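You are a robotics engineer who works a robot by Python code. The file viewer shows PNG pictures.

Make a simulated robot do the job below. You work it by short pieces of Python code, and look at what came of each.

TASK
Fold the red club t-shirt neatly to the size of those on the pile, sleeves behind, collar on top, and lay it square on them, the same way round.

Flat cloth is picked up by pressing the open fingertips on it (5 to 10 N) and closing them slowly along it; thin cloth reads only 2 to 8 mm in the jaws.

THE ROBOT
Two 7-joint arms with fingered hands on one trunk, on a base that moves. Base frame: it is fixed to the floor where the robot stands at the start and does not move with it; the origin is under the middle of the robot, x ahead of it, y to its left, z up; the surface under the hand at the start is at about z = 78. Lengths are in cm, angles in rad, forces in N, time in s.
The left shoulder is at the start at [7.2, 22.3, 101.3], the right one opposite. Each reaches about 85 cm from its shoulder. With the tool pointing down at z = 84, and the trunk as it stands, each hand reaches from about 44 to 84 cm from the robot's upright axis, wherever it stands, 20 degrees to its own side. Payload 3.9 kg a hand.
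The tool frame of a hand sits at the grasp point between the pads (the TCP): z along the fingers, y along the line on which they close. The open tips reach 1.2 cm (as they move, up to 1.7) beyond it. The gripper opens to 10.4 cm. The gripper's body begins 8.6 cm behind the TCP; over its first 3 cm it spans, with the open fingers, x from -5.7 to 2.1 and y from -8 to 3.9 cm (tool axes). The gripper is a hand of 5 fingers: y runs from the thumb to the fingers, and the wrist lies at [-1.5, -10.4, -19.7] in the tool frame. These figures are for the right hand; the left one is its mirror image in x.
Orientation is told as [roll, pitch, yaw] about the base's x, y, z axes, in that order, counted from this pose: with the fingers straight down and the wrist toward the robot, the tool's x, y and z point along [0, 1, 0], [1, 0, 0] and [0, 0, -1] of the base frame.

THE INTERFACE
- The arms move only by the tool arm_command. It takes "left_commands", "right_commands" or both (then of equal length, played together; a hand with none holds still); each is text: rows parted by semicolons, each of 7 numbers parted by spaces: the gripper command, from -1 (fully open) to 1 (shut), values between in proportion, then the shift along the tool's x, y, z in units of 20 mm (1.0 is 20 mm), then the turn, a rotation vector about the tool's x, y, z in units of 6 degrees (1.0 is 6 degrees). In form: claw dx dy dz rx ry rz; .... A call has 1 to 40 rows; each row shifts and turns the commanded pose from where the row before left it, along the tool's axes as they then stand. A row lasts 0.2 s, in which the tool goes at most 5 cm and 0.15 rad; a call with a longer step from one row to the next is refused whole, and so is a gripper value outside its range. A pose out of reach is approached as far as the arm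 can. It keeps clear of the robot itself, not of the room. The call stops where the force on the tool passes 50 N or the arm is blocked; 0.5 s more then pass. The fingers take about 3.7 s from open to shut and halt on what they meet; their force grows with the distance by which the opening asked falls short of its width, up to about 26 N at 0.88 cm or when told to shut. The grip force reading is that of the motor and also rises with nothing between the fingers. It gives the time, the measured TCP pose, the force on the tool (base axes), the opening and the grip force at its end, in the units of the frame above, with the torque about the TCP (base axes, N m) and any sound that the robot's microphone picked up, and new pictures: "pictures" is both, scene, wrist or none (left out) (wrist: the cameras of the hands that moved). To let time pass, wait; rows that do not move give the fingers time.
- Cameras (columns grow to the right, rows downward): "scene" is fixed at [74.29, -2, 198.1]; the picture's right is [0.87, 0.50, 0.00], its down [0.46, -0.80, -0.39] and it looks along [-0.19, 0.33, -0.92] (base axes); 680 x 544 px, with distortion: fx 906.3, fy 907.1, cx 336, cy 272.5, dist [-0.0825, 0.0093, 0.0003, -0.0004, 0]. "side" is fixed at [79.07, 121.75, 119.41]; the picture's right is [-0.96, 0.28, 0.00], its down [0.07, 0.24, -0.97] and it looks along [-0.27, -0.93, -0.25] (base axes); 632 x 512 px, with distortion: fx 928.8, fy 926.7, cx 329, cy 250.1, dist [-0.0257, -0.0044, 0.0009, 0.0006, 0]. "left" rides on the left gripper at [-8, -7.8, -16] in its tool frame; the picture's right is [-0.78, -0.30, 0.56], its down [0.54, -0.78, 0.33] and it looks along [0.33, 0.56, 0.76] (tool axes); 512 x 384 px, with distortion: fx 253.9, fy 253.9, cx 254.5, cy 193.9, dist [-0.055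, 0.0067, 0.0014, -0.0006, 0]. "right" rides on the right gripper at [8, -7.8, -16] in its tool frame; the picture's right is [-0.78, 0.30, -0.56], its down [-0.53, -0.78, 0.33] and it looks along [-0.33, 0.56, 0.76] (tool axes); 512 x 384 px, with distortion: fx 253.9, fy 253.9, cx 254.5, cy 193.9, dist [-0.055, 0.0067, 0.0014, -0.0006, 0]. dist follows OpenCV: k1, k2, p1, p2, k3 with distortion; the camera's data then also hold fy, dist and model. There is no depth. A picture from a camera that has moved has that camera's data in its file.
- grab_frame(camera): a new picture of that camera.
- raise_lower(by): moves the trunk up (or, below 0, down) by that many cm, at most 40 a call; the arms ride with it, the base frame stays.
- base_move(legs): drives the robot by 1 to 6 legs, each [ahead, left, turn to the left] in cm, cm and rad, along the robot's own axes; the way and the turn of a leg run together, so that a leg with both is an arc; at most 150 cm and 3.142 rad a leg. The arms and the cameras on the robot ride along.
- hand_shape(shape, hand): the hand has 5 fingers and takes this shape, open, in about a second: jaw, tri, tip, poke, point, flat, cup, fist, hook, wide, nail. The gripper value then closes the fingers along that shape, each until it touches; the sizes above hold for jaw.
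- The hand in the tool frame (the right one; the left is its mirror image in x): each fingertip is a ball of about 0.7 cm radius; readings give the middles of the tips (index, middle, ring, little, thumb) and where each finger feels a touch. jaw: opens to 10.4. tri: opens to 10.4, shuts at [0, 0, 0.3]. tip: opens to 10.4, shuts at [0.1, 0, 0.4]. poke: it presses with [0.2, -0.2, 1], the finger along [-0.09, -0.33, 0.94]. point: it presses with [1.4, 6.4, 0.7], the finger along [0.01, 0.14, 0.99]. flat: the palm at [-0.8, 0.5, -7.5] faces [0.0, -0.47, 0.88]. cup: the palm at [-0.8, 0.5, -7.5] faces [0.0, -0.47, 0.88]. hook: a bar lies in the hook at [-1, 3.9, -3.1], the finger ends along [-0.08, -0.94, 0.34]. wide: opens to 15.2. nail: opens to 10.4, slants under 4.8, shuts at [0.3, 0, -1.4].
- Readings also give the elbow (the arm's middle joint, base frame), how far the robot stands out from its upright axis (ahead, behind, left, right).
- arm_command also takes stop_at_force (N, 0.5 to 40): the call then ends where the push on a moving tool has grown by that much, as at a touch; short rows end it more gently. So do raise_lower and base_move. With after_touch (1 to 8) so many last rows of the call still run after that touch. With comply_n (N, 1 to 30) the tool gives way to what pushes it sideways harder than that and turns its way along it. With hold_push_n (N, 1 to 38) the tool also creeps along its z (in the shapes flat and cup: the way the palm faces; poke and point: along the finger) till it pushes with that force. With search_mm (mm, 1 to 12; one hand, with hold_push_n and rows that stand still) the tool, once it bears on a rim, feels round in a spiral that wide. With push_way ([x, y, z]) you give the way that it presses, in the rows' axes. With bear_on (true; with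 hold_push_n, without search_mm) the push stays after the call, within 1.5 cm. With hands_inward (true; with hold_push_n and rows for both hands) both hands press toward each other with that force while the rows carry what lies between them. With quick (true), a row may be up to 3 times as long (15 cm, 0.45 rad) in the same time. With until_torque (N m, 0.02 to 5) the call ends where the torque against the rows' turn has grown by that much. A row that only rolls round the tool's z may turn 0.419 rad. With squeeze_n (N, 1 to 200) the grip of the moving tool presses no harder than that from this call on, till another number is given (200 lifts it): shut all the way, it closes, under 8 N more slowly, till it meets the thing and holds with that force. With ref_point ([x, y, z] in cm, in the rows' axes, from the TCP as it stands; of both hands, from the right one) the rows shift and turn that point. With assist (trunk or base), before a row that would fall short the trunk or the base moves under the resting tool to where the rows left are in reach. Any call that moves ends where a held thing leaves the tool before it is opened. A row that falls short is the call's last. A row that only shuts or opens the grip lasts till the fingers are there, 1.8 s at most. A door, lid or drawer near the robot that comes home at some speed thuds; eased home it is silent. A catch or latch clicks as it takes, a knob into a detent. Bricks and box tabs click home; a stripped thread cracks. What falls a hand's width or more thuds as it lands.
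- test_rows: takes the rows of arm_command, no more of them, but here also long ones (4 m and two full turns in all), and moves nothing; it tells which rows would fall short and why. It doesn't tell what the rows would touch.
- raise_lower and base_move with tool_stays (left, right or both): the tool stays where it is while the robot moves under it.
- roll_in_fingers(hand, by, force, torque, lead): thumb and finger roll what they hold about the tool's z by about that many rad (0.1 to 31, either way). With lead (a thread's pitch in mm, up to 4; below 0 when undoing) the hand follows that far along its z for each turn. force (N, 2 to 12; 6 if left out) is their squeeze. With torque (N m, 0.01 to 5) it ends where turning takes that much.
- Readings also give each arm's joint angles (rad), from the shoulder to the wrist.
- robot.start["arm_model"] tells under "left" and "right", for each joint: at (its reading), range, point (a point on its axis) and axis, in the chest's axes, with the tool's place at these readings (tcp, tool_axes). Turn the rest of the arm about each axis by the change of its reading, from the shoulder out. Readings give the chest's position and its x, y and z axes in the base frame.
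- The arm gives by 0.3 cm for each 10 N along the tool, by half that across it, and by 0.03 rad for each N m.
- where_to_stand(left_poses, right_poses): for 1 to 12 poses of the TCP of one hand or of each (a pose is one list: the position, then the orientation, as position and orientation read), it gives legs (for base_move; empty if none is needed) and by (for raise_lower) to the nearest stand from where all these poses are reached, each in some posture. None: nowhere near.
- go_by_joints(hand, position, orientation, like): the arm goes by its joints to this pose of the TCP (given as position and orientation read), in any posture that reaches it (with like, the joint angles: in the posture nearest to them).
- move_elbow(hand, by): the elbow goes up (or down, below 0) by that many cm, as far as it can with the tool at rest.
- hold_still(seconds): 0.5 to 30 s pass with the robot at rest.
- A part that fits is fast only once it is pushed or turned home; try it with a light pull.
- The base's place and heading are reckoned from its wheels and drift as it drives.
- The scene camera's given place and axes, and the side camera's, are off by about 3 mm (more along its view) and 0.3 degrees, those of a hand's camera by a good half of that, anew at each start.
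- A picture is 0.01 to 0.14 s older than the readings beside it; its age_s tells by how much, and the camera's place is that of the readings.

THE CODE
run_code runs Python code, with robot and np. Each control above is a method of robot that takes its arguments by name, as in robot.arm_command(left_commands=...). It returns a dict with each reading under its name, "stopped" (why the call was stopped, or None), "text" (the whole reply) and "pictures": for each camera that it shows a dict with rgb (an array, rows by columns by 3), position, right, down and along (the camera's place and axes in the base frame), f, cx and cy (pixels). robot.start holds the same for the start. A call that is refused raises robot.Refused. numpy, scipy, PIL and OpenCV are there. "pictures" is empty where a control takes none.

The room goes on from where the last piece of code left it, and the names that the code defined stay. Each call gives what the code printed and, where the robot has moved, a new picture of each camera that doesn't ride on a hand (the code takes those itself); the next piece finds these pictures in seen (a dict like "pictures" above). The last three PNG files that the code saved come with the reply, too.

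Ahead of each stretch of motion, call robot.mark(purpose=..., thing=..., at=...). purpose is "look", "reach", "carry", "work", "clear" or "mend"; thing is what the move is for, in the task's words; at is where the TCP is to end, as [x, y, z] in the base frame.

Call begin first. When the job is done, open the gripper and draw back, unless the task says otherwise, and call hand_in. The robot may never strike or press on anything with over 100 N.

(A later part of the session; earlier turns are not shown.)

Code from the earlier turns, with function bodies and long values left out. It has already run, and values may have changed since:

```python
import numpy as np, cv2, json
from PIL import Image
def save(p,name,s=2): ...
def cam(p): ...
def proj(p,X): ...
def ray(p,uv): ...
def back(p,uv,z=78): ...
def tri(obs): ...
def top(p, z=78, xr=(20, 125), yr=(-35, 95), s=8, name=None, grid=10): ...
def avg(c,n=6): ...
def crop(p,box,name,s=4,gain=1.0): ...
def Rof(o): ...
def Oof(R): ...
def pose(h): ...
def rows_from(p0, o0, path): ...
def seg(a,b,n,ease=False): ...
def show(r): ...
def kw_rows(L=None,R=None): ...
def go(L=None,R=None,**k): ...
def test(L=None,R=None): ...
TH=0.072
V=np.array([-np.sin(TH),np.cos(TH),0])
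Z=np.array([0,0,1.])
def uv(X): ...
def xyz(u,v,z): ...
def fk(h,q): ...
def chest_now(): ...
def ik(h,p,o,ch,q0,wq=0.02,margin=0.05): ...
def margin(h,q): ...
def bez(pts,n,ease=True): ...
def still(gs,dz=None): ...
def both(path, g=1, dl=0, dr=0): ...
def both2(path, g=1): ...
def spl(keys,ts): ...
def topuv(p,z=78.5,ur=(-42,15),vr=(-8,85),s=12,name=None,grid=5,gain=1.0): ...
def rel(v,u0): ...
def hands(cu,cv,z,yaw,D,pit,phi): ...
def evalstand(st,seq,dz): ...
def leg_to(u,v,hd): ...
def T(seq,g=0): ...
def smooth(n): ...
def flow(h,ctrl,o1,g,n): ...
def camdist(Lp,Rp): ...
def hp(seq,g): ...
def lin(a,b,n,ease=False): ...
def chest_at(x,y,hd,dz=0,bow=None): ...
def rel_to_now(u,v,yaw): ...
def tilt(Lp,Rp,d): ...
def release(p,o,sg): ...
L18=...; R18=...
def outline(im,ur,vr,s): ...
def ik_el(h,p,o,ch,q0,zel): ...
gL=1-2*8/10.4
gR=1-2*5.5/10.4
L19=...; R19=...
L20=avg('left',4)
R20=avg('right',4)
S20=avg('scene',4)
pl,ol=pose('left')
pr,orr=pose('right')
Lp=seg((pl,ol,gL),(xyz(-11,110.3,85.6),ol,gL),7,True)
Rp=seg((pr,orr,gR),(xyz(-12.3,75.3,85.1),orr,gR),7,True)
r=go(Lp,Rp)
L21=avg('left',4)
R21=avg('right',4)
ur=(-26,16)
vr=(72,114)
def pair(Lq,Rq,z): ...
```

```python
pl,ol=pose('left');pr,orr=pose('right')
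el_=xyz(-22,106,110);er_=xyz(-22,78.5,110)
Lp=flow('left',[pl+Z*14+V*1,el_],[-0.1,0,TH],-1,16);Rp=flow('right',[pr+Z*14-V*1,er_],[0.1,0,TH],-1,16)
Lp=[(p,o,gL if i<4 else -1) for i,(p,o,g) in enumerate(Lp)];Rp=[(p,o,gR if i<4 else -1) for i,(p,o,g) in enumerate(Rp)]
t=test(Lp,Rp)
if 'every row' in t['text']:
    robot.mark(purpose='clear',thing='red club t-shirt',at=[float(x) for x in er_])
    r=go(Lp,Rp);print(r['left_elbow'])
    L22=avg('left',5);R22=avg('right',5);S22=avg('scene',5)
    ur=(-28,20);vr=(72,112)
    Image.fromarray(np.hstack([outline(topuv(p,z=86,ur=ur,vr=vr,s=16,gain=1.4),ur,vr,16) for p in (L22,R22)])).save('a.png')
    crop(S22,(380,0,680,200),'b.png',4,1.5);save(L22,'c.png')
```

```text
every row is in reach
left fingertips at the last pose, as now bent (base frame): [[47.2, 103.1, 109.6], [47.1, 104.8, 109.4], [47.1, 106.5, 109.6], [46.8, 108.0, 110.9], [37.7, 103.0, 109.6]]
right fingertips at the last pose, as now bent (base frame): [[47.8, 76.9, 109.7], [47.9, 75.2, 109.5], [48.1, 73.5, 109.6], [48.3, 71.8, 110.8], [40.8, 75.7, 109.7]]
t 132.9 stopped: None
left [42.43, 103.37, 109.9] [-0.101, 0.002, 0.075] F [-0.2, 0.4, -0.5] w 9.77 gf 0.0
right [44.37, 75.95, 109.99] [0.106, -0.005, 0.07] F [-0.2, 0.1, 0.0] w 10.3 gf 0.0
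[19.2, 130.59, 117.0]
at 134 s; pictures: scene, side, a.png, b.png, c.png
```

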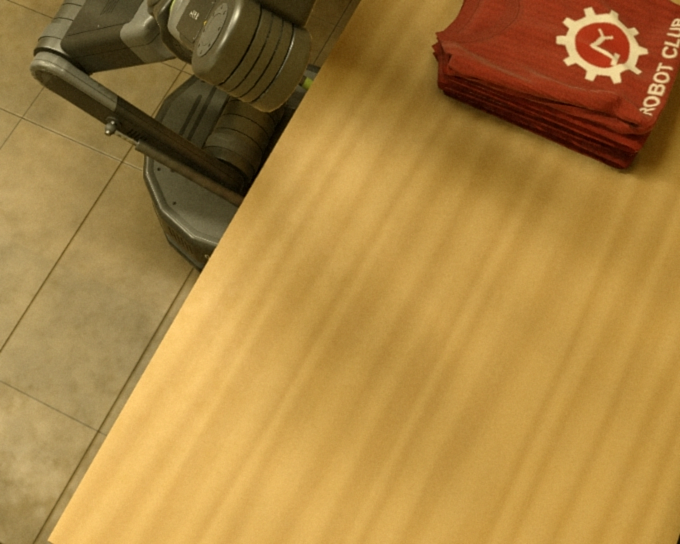

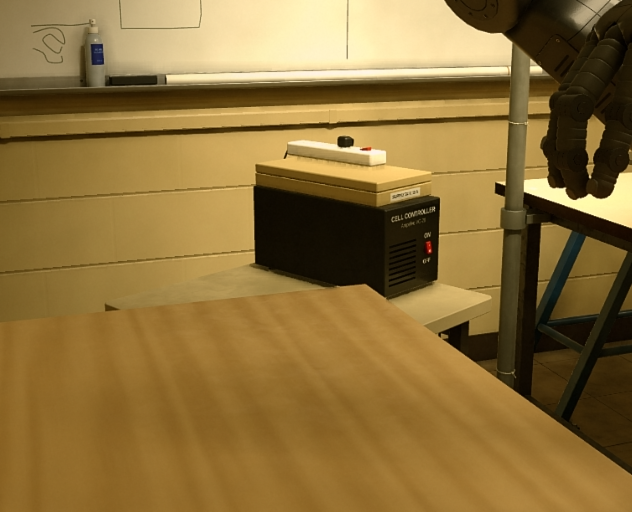

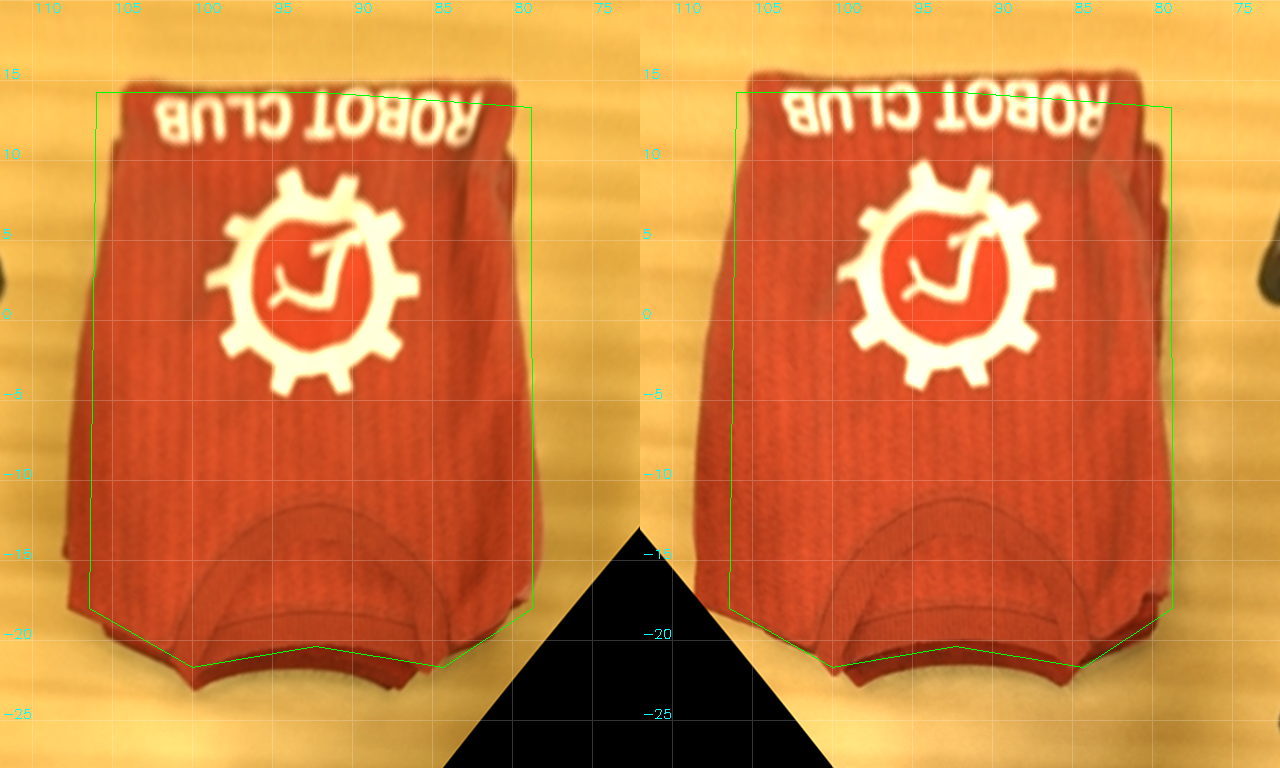

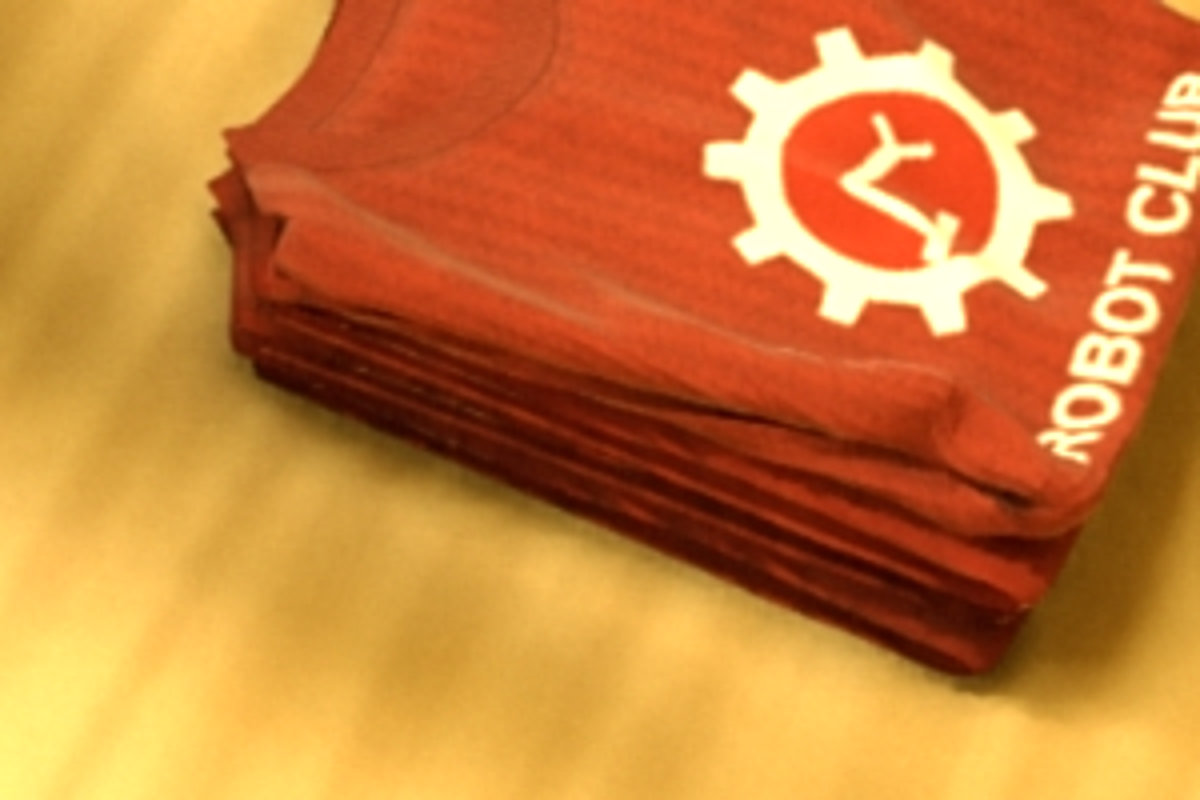

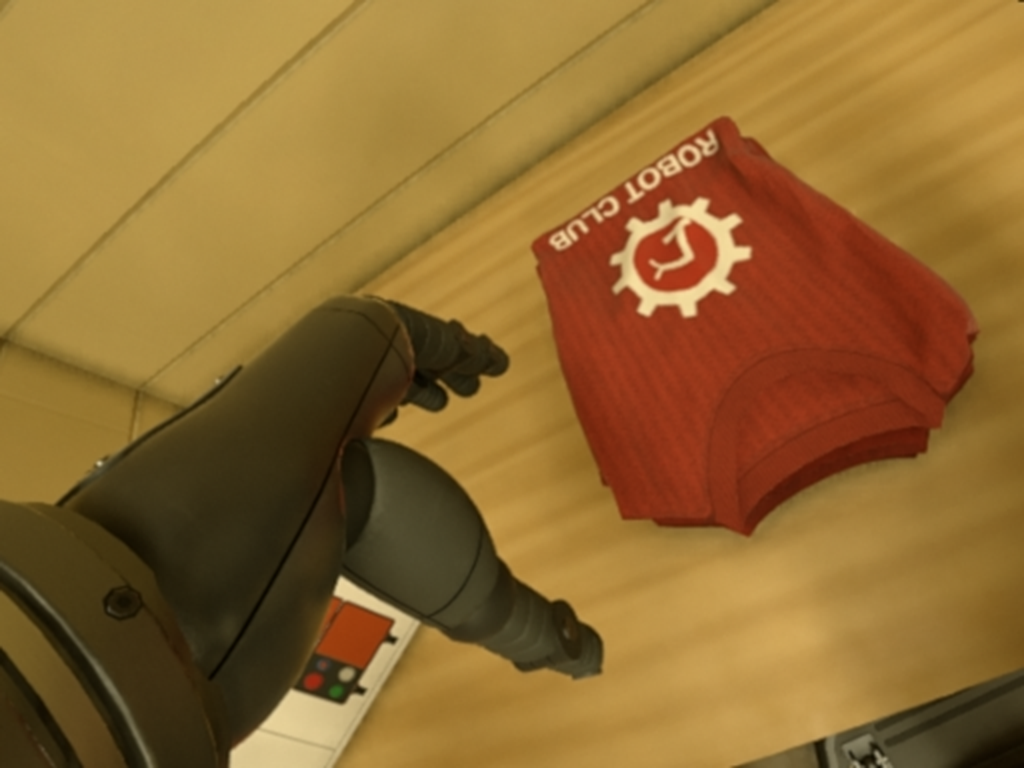

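```python
L22=avg('left',8);R22=avg('right',8)
crop(L22,(265,170,385,280),'a.png',8,1.6);crop(L21,(250,180,380,370),'b.png',5,1.6);crop(L20,(215,150,345,370),'c.png',5,1.6)
for z in (83.5,84.5,85.5,86.5):
    print(z,'L22',uv(back(L22,[(301.5,242),(294,225),(283,195),(311,259.5)],z))[:,:2].tolist(),'L21',uv(back(L21,[(298,268),(311,293),(324,339)],z))[:,:2].tolist())
X,e=tri([(L22,(311,259.5)),(L21,(324,339))]);print(uv(X),e)
```

```text
83.5 L22 [[-13.78, 108.55], [-10.18, 108.53], [-3.3, 108.07], [-17.33, 108.28]] L21 [[-13.43, 109.02], [-15.42, 108.69], [-18.38, 108.89]]
84.5 L22 [[-14.15, 108.35], [-10.63, 108.33], [-3.91, 107.88], [-17.62, 108.08]] L21 [[-13.7, 108.62], [-15.57, 108.31], [-18.37, 108.5]]
85.5 L22 [[-14.52, 108.14], [-11.09, 108.12], [-4.52, 107.68], [-17.91, 107.89]] L21 [[-13.96, 108.22], [-15.73, 107.93], [-18.36, 108.1]]
86.5 L22 [[-14.89, 107.94], [-11.54, 107.92], [-5.13, 107.49], [-18.19, 107.69]] L21 [[-14.23, 107.82], [-15.88, 107.55], [-18.36, 107.71]]
[-18.34 107.57  86.93] [np.float64(0.03234048927295982), np.float64(0.03234048927293947)]
at 137 s; pictures: a.png, b.png, c.png
```

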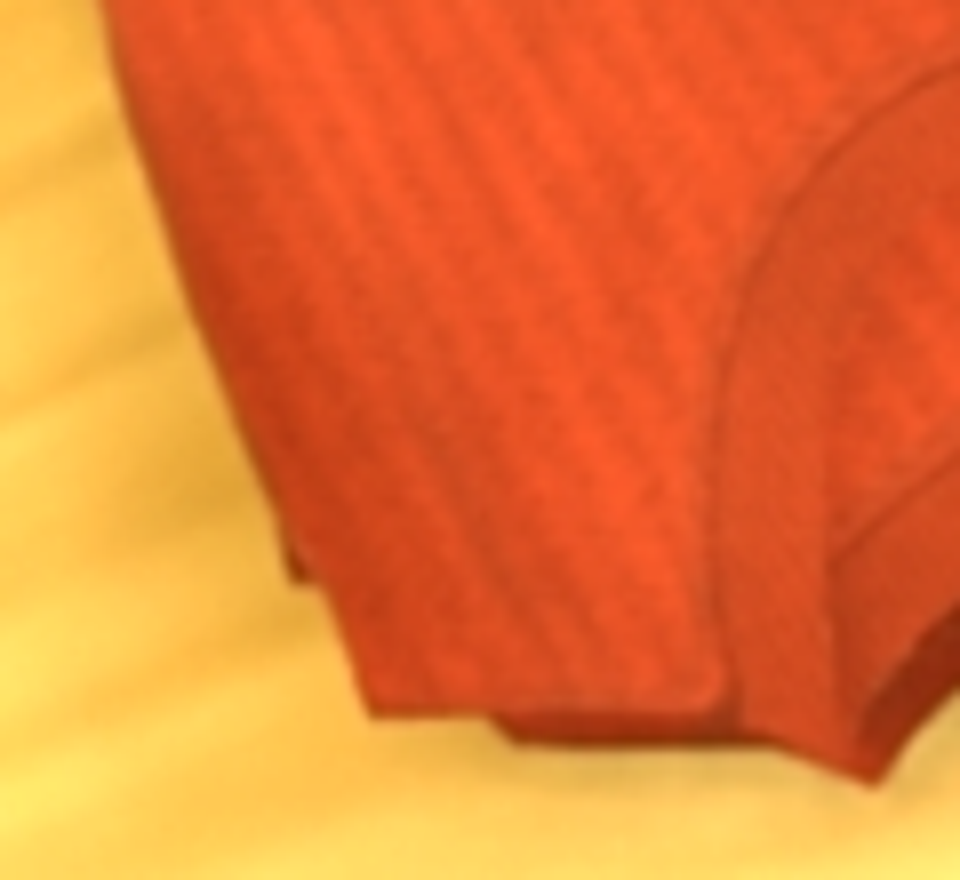

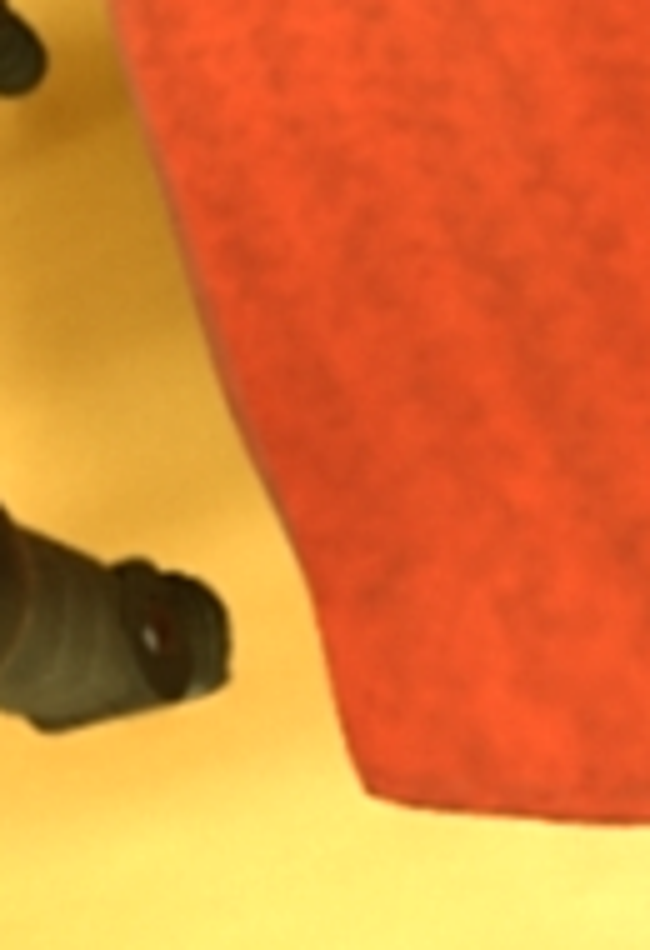

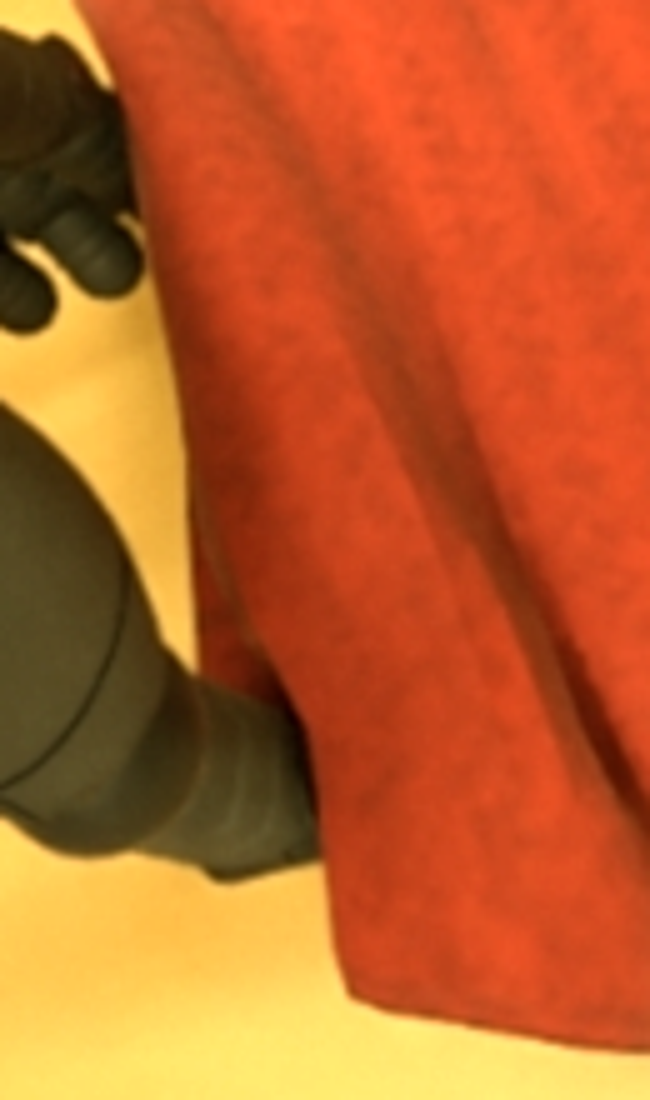

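```python
g5=1-2*5/10.4;oL=[0,0,TH+0.09]
tl=xyz(-9.7,110.8,84.3)
Lp=flow('left',[tl+Z*10+V*1.5,tl],oL,g5,16)
t=test(Lp)
if 'every row' in t['text']:
    robot.mark(purpose='reach',thing='red club t-shirt',at=[float(x) for x in tl])
    r=go(Lp);print(r['left_elbow'],uv(r['left_position']))
    L23=avg('left',3);save(L23,'a.png')
    pl,ol=pose('left')
    Lp=[(p,oL,g5) for p in spl([pl,xyz(-9.7,107.6,84.45),xyz(-9.7,105.3,85.3)],[0,6,12])]
    robot.mark(purpose='work',thing='red club t-shirt',at=[float(x) for x in Lp[-1][0]])
    r=go(Lp,stop_at_force=4);print(uv(r['left_position']))
    L24=avg('left',4);R24=avg('right',4);save(L24,'b.png');crop(R24,(0,40,260,300),'c.png',4,1.4)
```

```text
every row is in reach
left fingertips at the last pose, as now bent (base frame): [[60.5, 109.5, 84.1], [60.2, 111.1, 84.0], [60.0, 112.8, 84.4], [59.4, 114.2, 86.2], [48.6, 108.1, 84.2]]
t 142.2 stopped: None
left [54.57, 109.15, 84.35] [0.004, -0.007, 0.16] F [-0.3, 0.1, 0.1] w 4.96 gf 0.0
right [44.38, 75.97, 109.98] [0.105, -0.005, 0.07] F [-0.3, 0.3, 0.0] w 10.3 gf 0.1
[24.5, 131.8, 108.2] [ -9.53 110.87  84.35]
t 145.2 stopped: None
left [54.79, 103.53, 85.34] [0.0, 0.002, 0.161] F [-0.1, 0.6, 0.2] w 5.05 gf 0.1
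right [44.38, 75.94, 109.99] [0.105, -0.005, 0.07] F [-0.3, 0.3, 0.1] w 10.3 gf 0.0
[ -9.71 105.25  85.34]
at 145 s; pictures: scene, side, a.png, b.png, c.png
```

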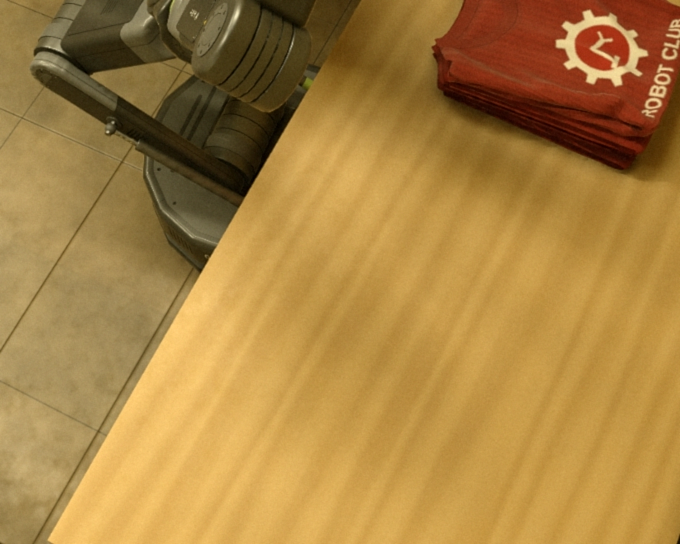

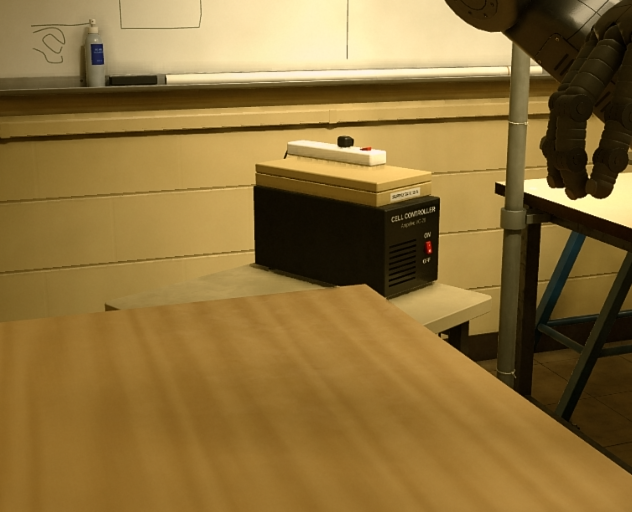

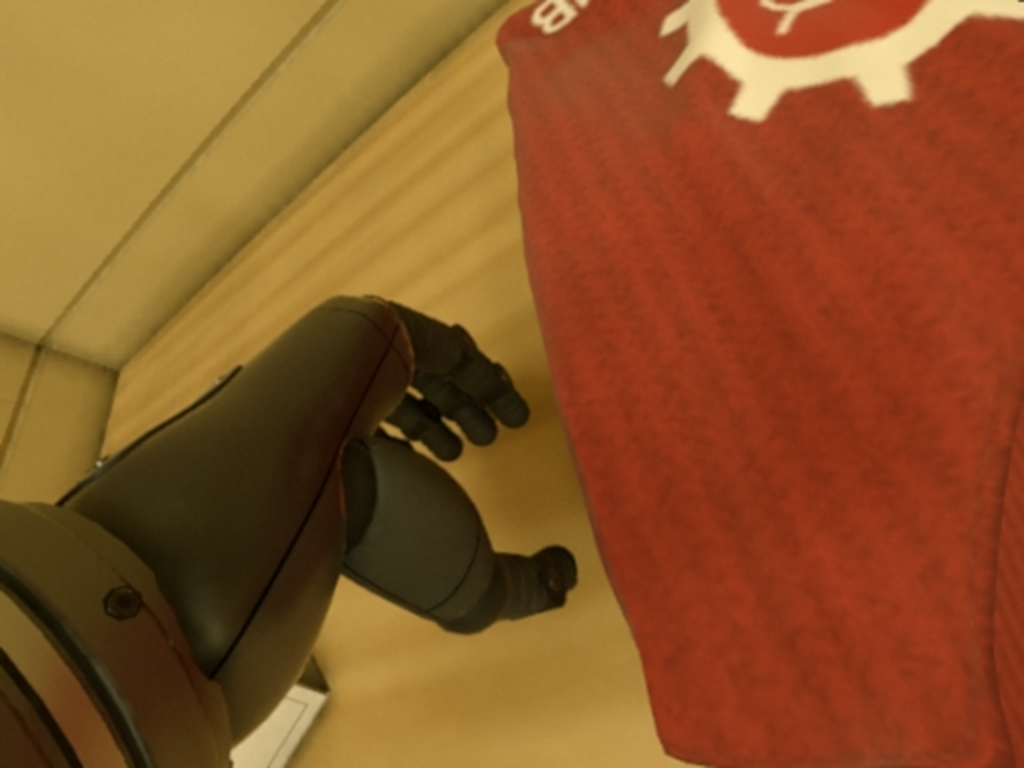

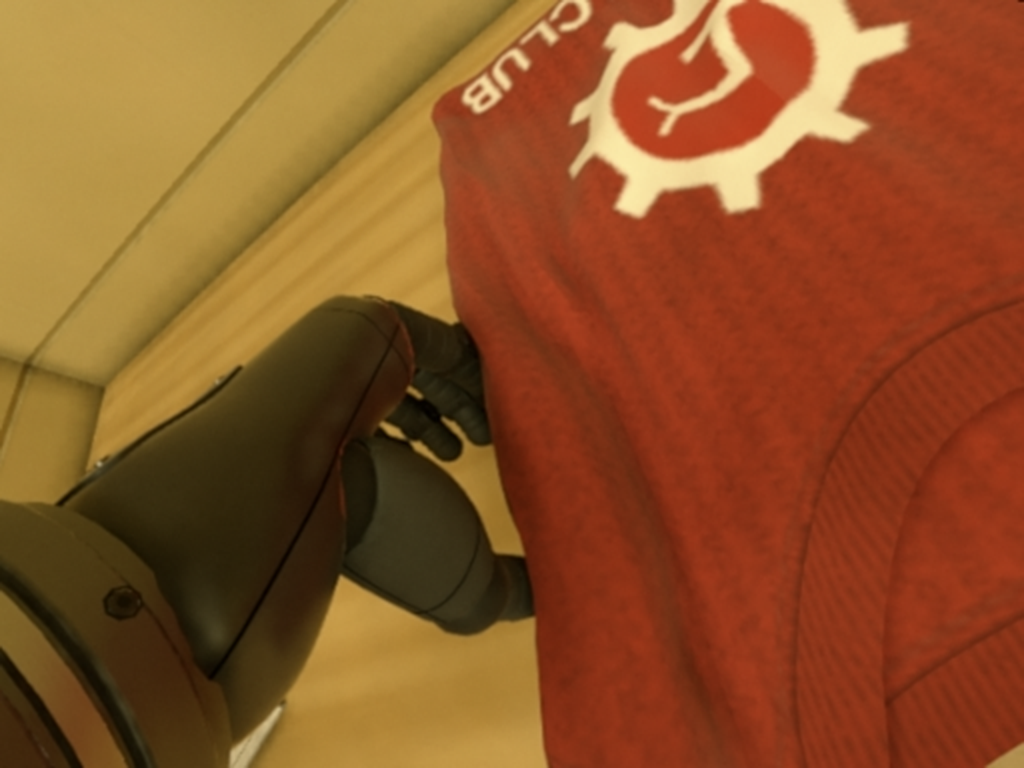

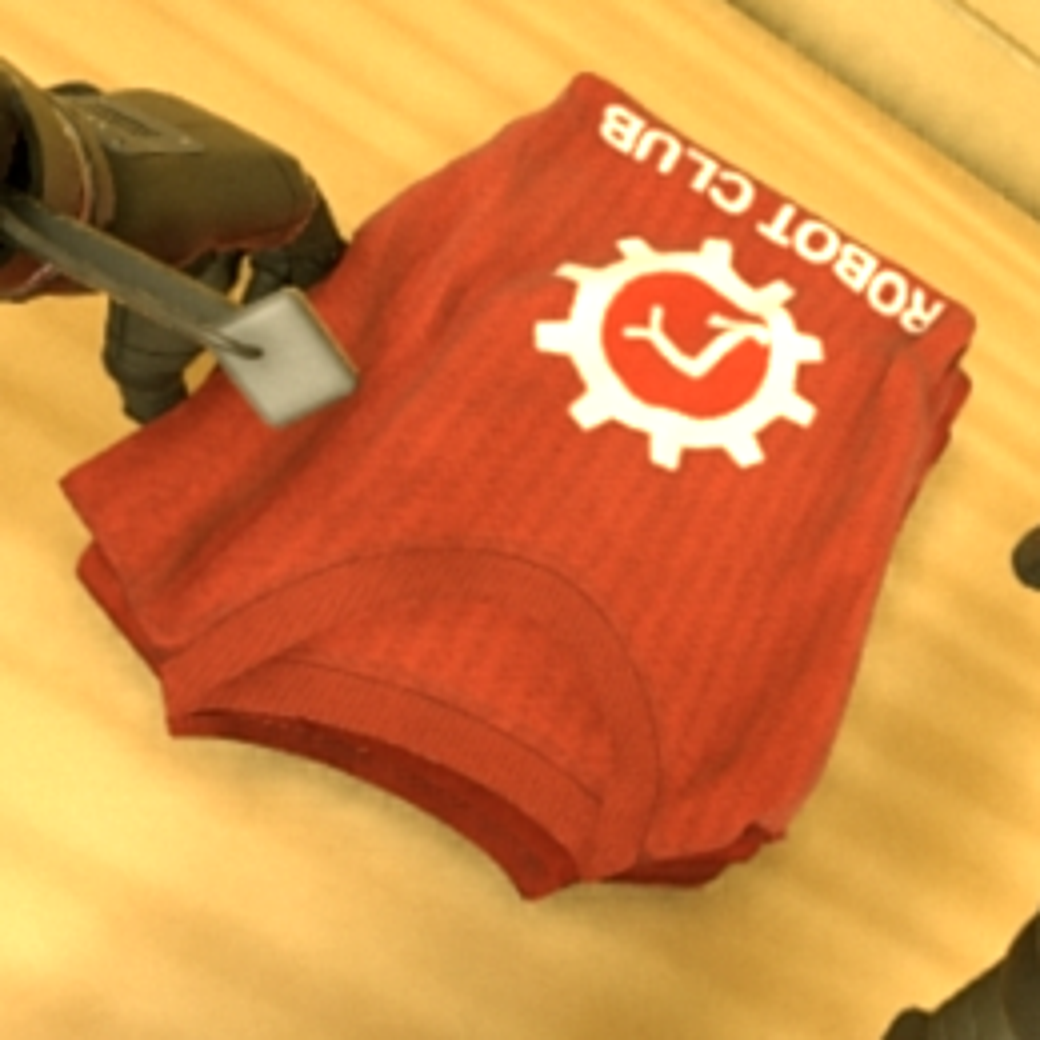

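```python
pl,ol=pose('left')
mid=xyz(-9.7,110.3,86.0)
pts_=spl([pl,mid,xyz(-13,111,97),xyz(-22,106,110)],[0,7,13,21])
Lp=[(p,[-0.1*max(0,(i-8)/12),0,TH+0.09*(1-max(0,(i-8)/12))],g5 if i<7 else -1) for i,p in enumerate(pts_)]
t=test(Lp)
if 'every row' in t['text']:
    robot.mark(purpose='clear',thing='red club t-shirt',at=[float(x) for x in Lp[-1][0]])
    r=go(Lp);print(r['left_elbow'])
    L25=avg('left',6);R25=avg('right',6);S25=avg('scene',5)
    ur=(-28,20);vr=(72,112)
    Image.fromarray(np.hstack([outline(topuv(p,z=86,ur=ur,vr=vr,s=16,gain=1.4),ur,vr,16) for p in (L25,R25)])).save('a.png')
    crop(S25,(380,0,680,200),'b.png',4,1.5);crop(L25,(250,45,510,290),'c.png',4,1.4)
```

```text
every row is in reach
left fingertips at the last pose, as now bent (base frame): [[45.8, 103.1, 109.7], [45.8, 104.7, 109.5], [45.6, 106.5, 109.7], [45.7, 108.1, 110.7], [39.3, 103.2, 109.7]]
t 150.4 stopped: None
left [42.55, 103.48, 109.98] [-0.105, 0.002, 0.073] F [-0.3, 0.0, -0.2] w 9.7 gf 0.1
right [44.36, 75.97, 110.0] [0.105, -0.005, 0.07] F [-0.4, 0.4, 0.2] w 10.3 gf 0.0
[19.4, 130.7, 116.8]
at 151 s; pictures: scene, side, a.png, b.png, c.png
```

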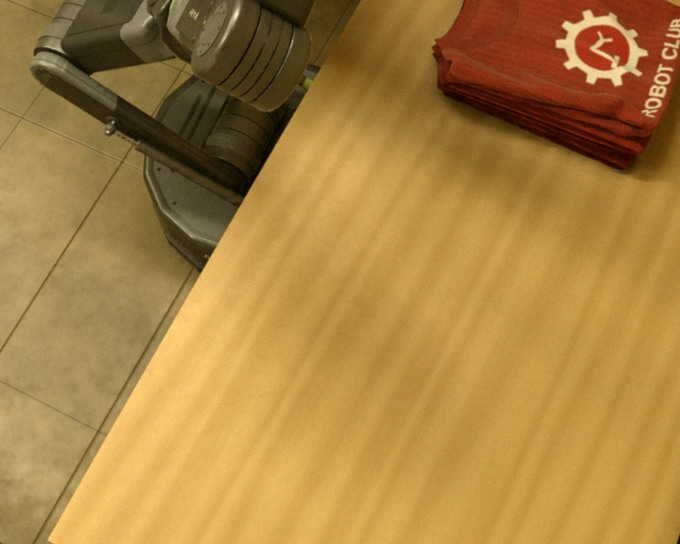

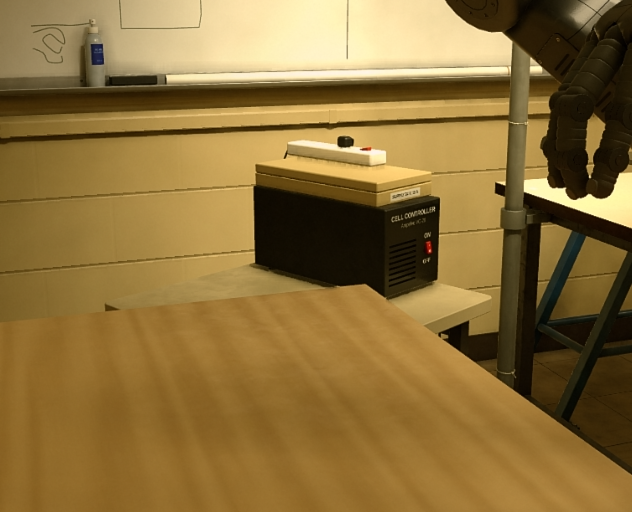

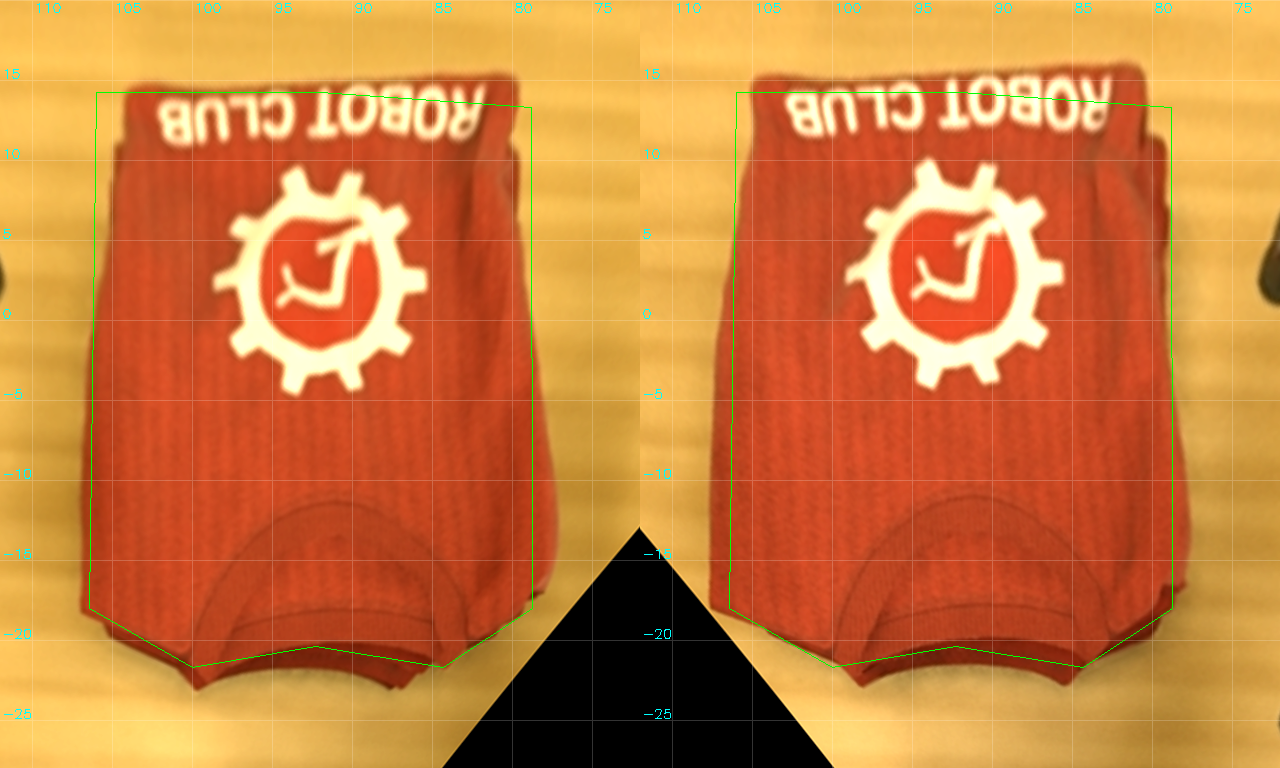

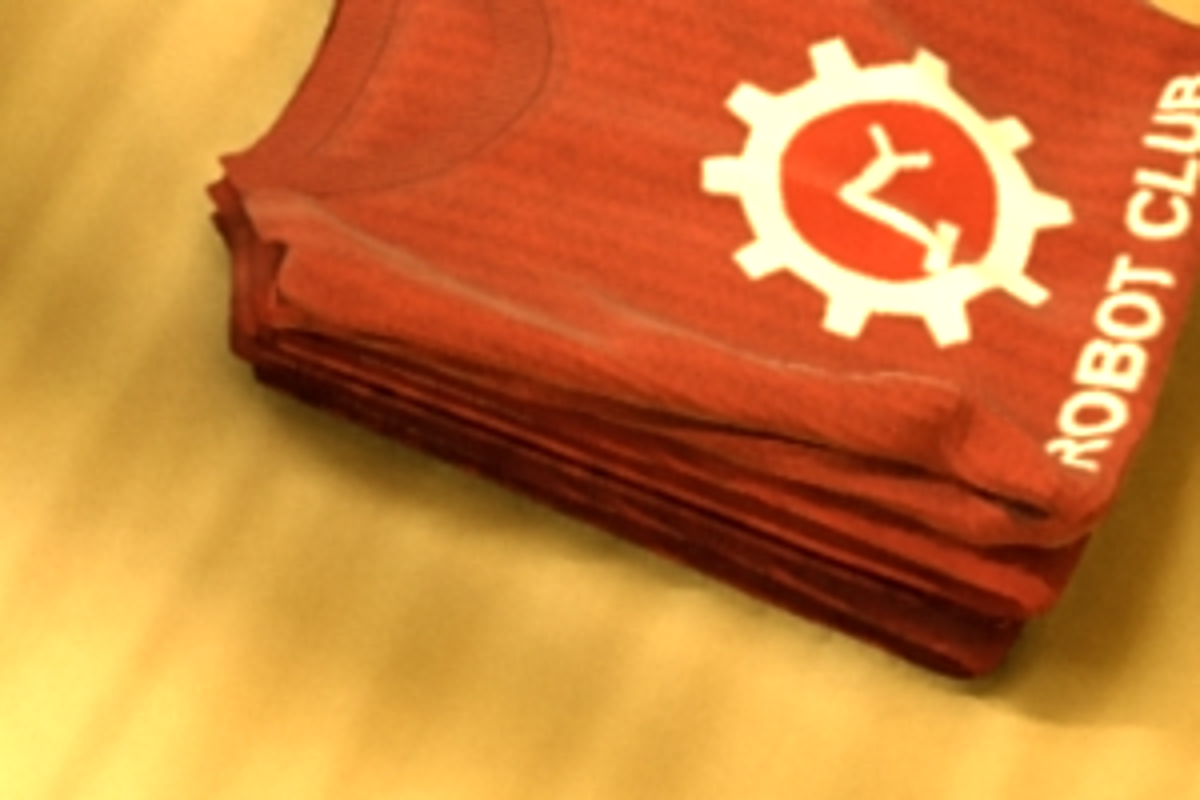

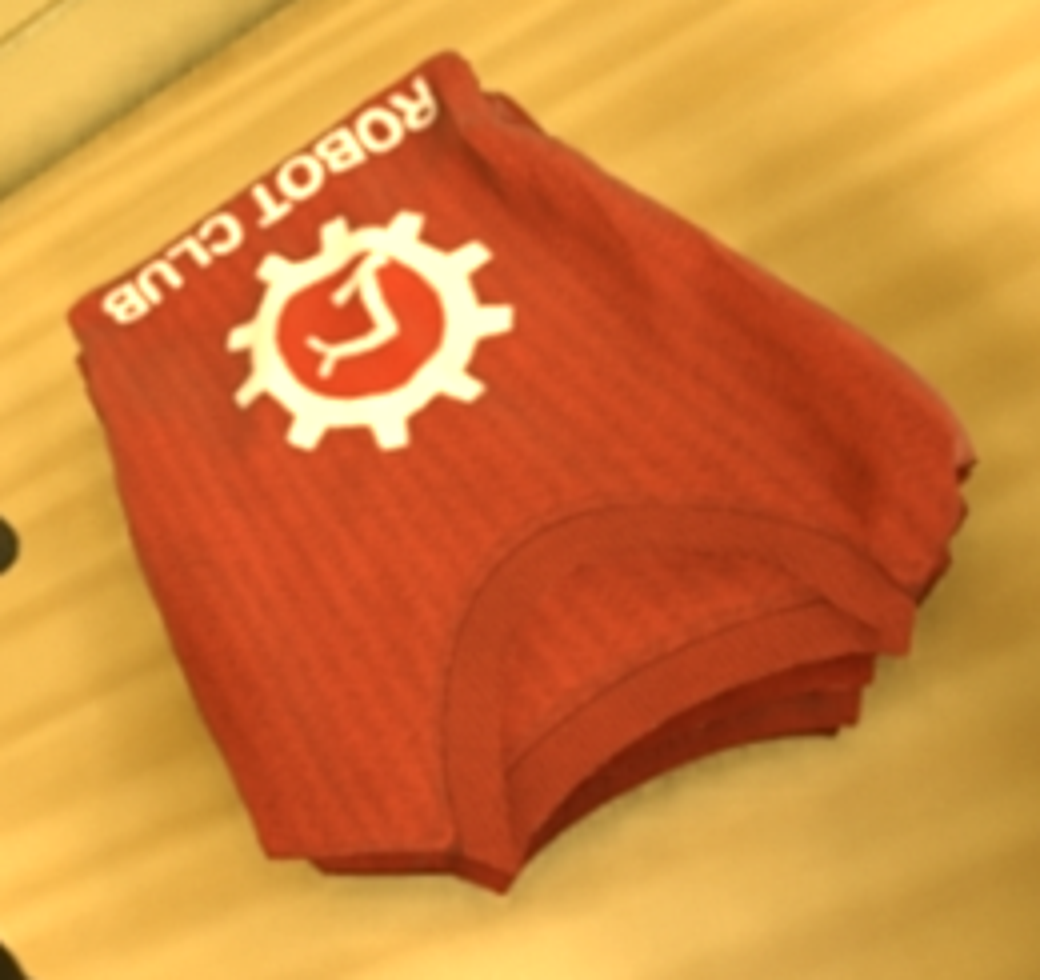

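Request:
hand_in()

```text
Handed in.
```

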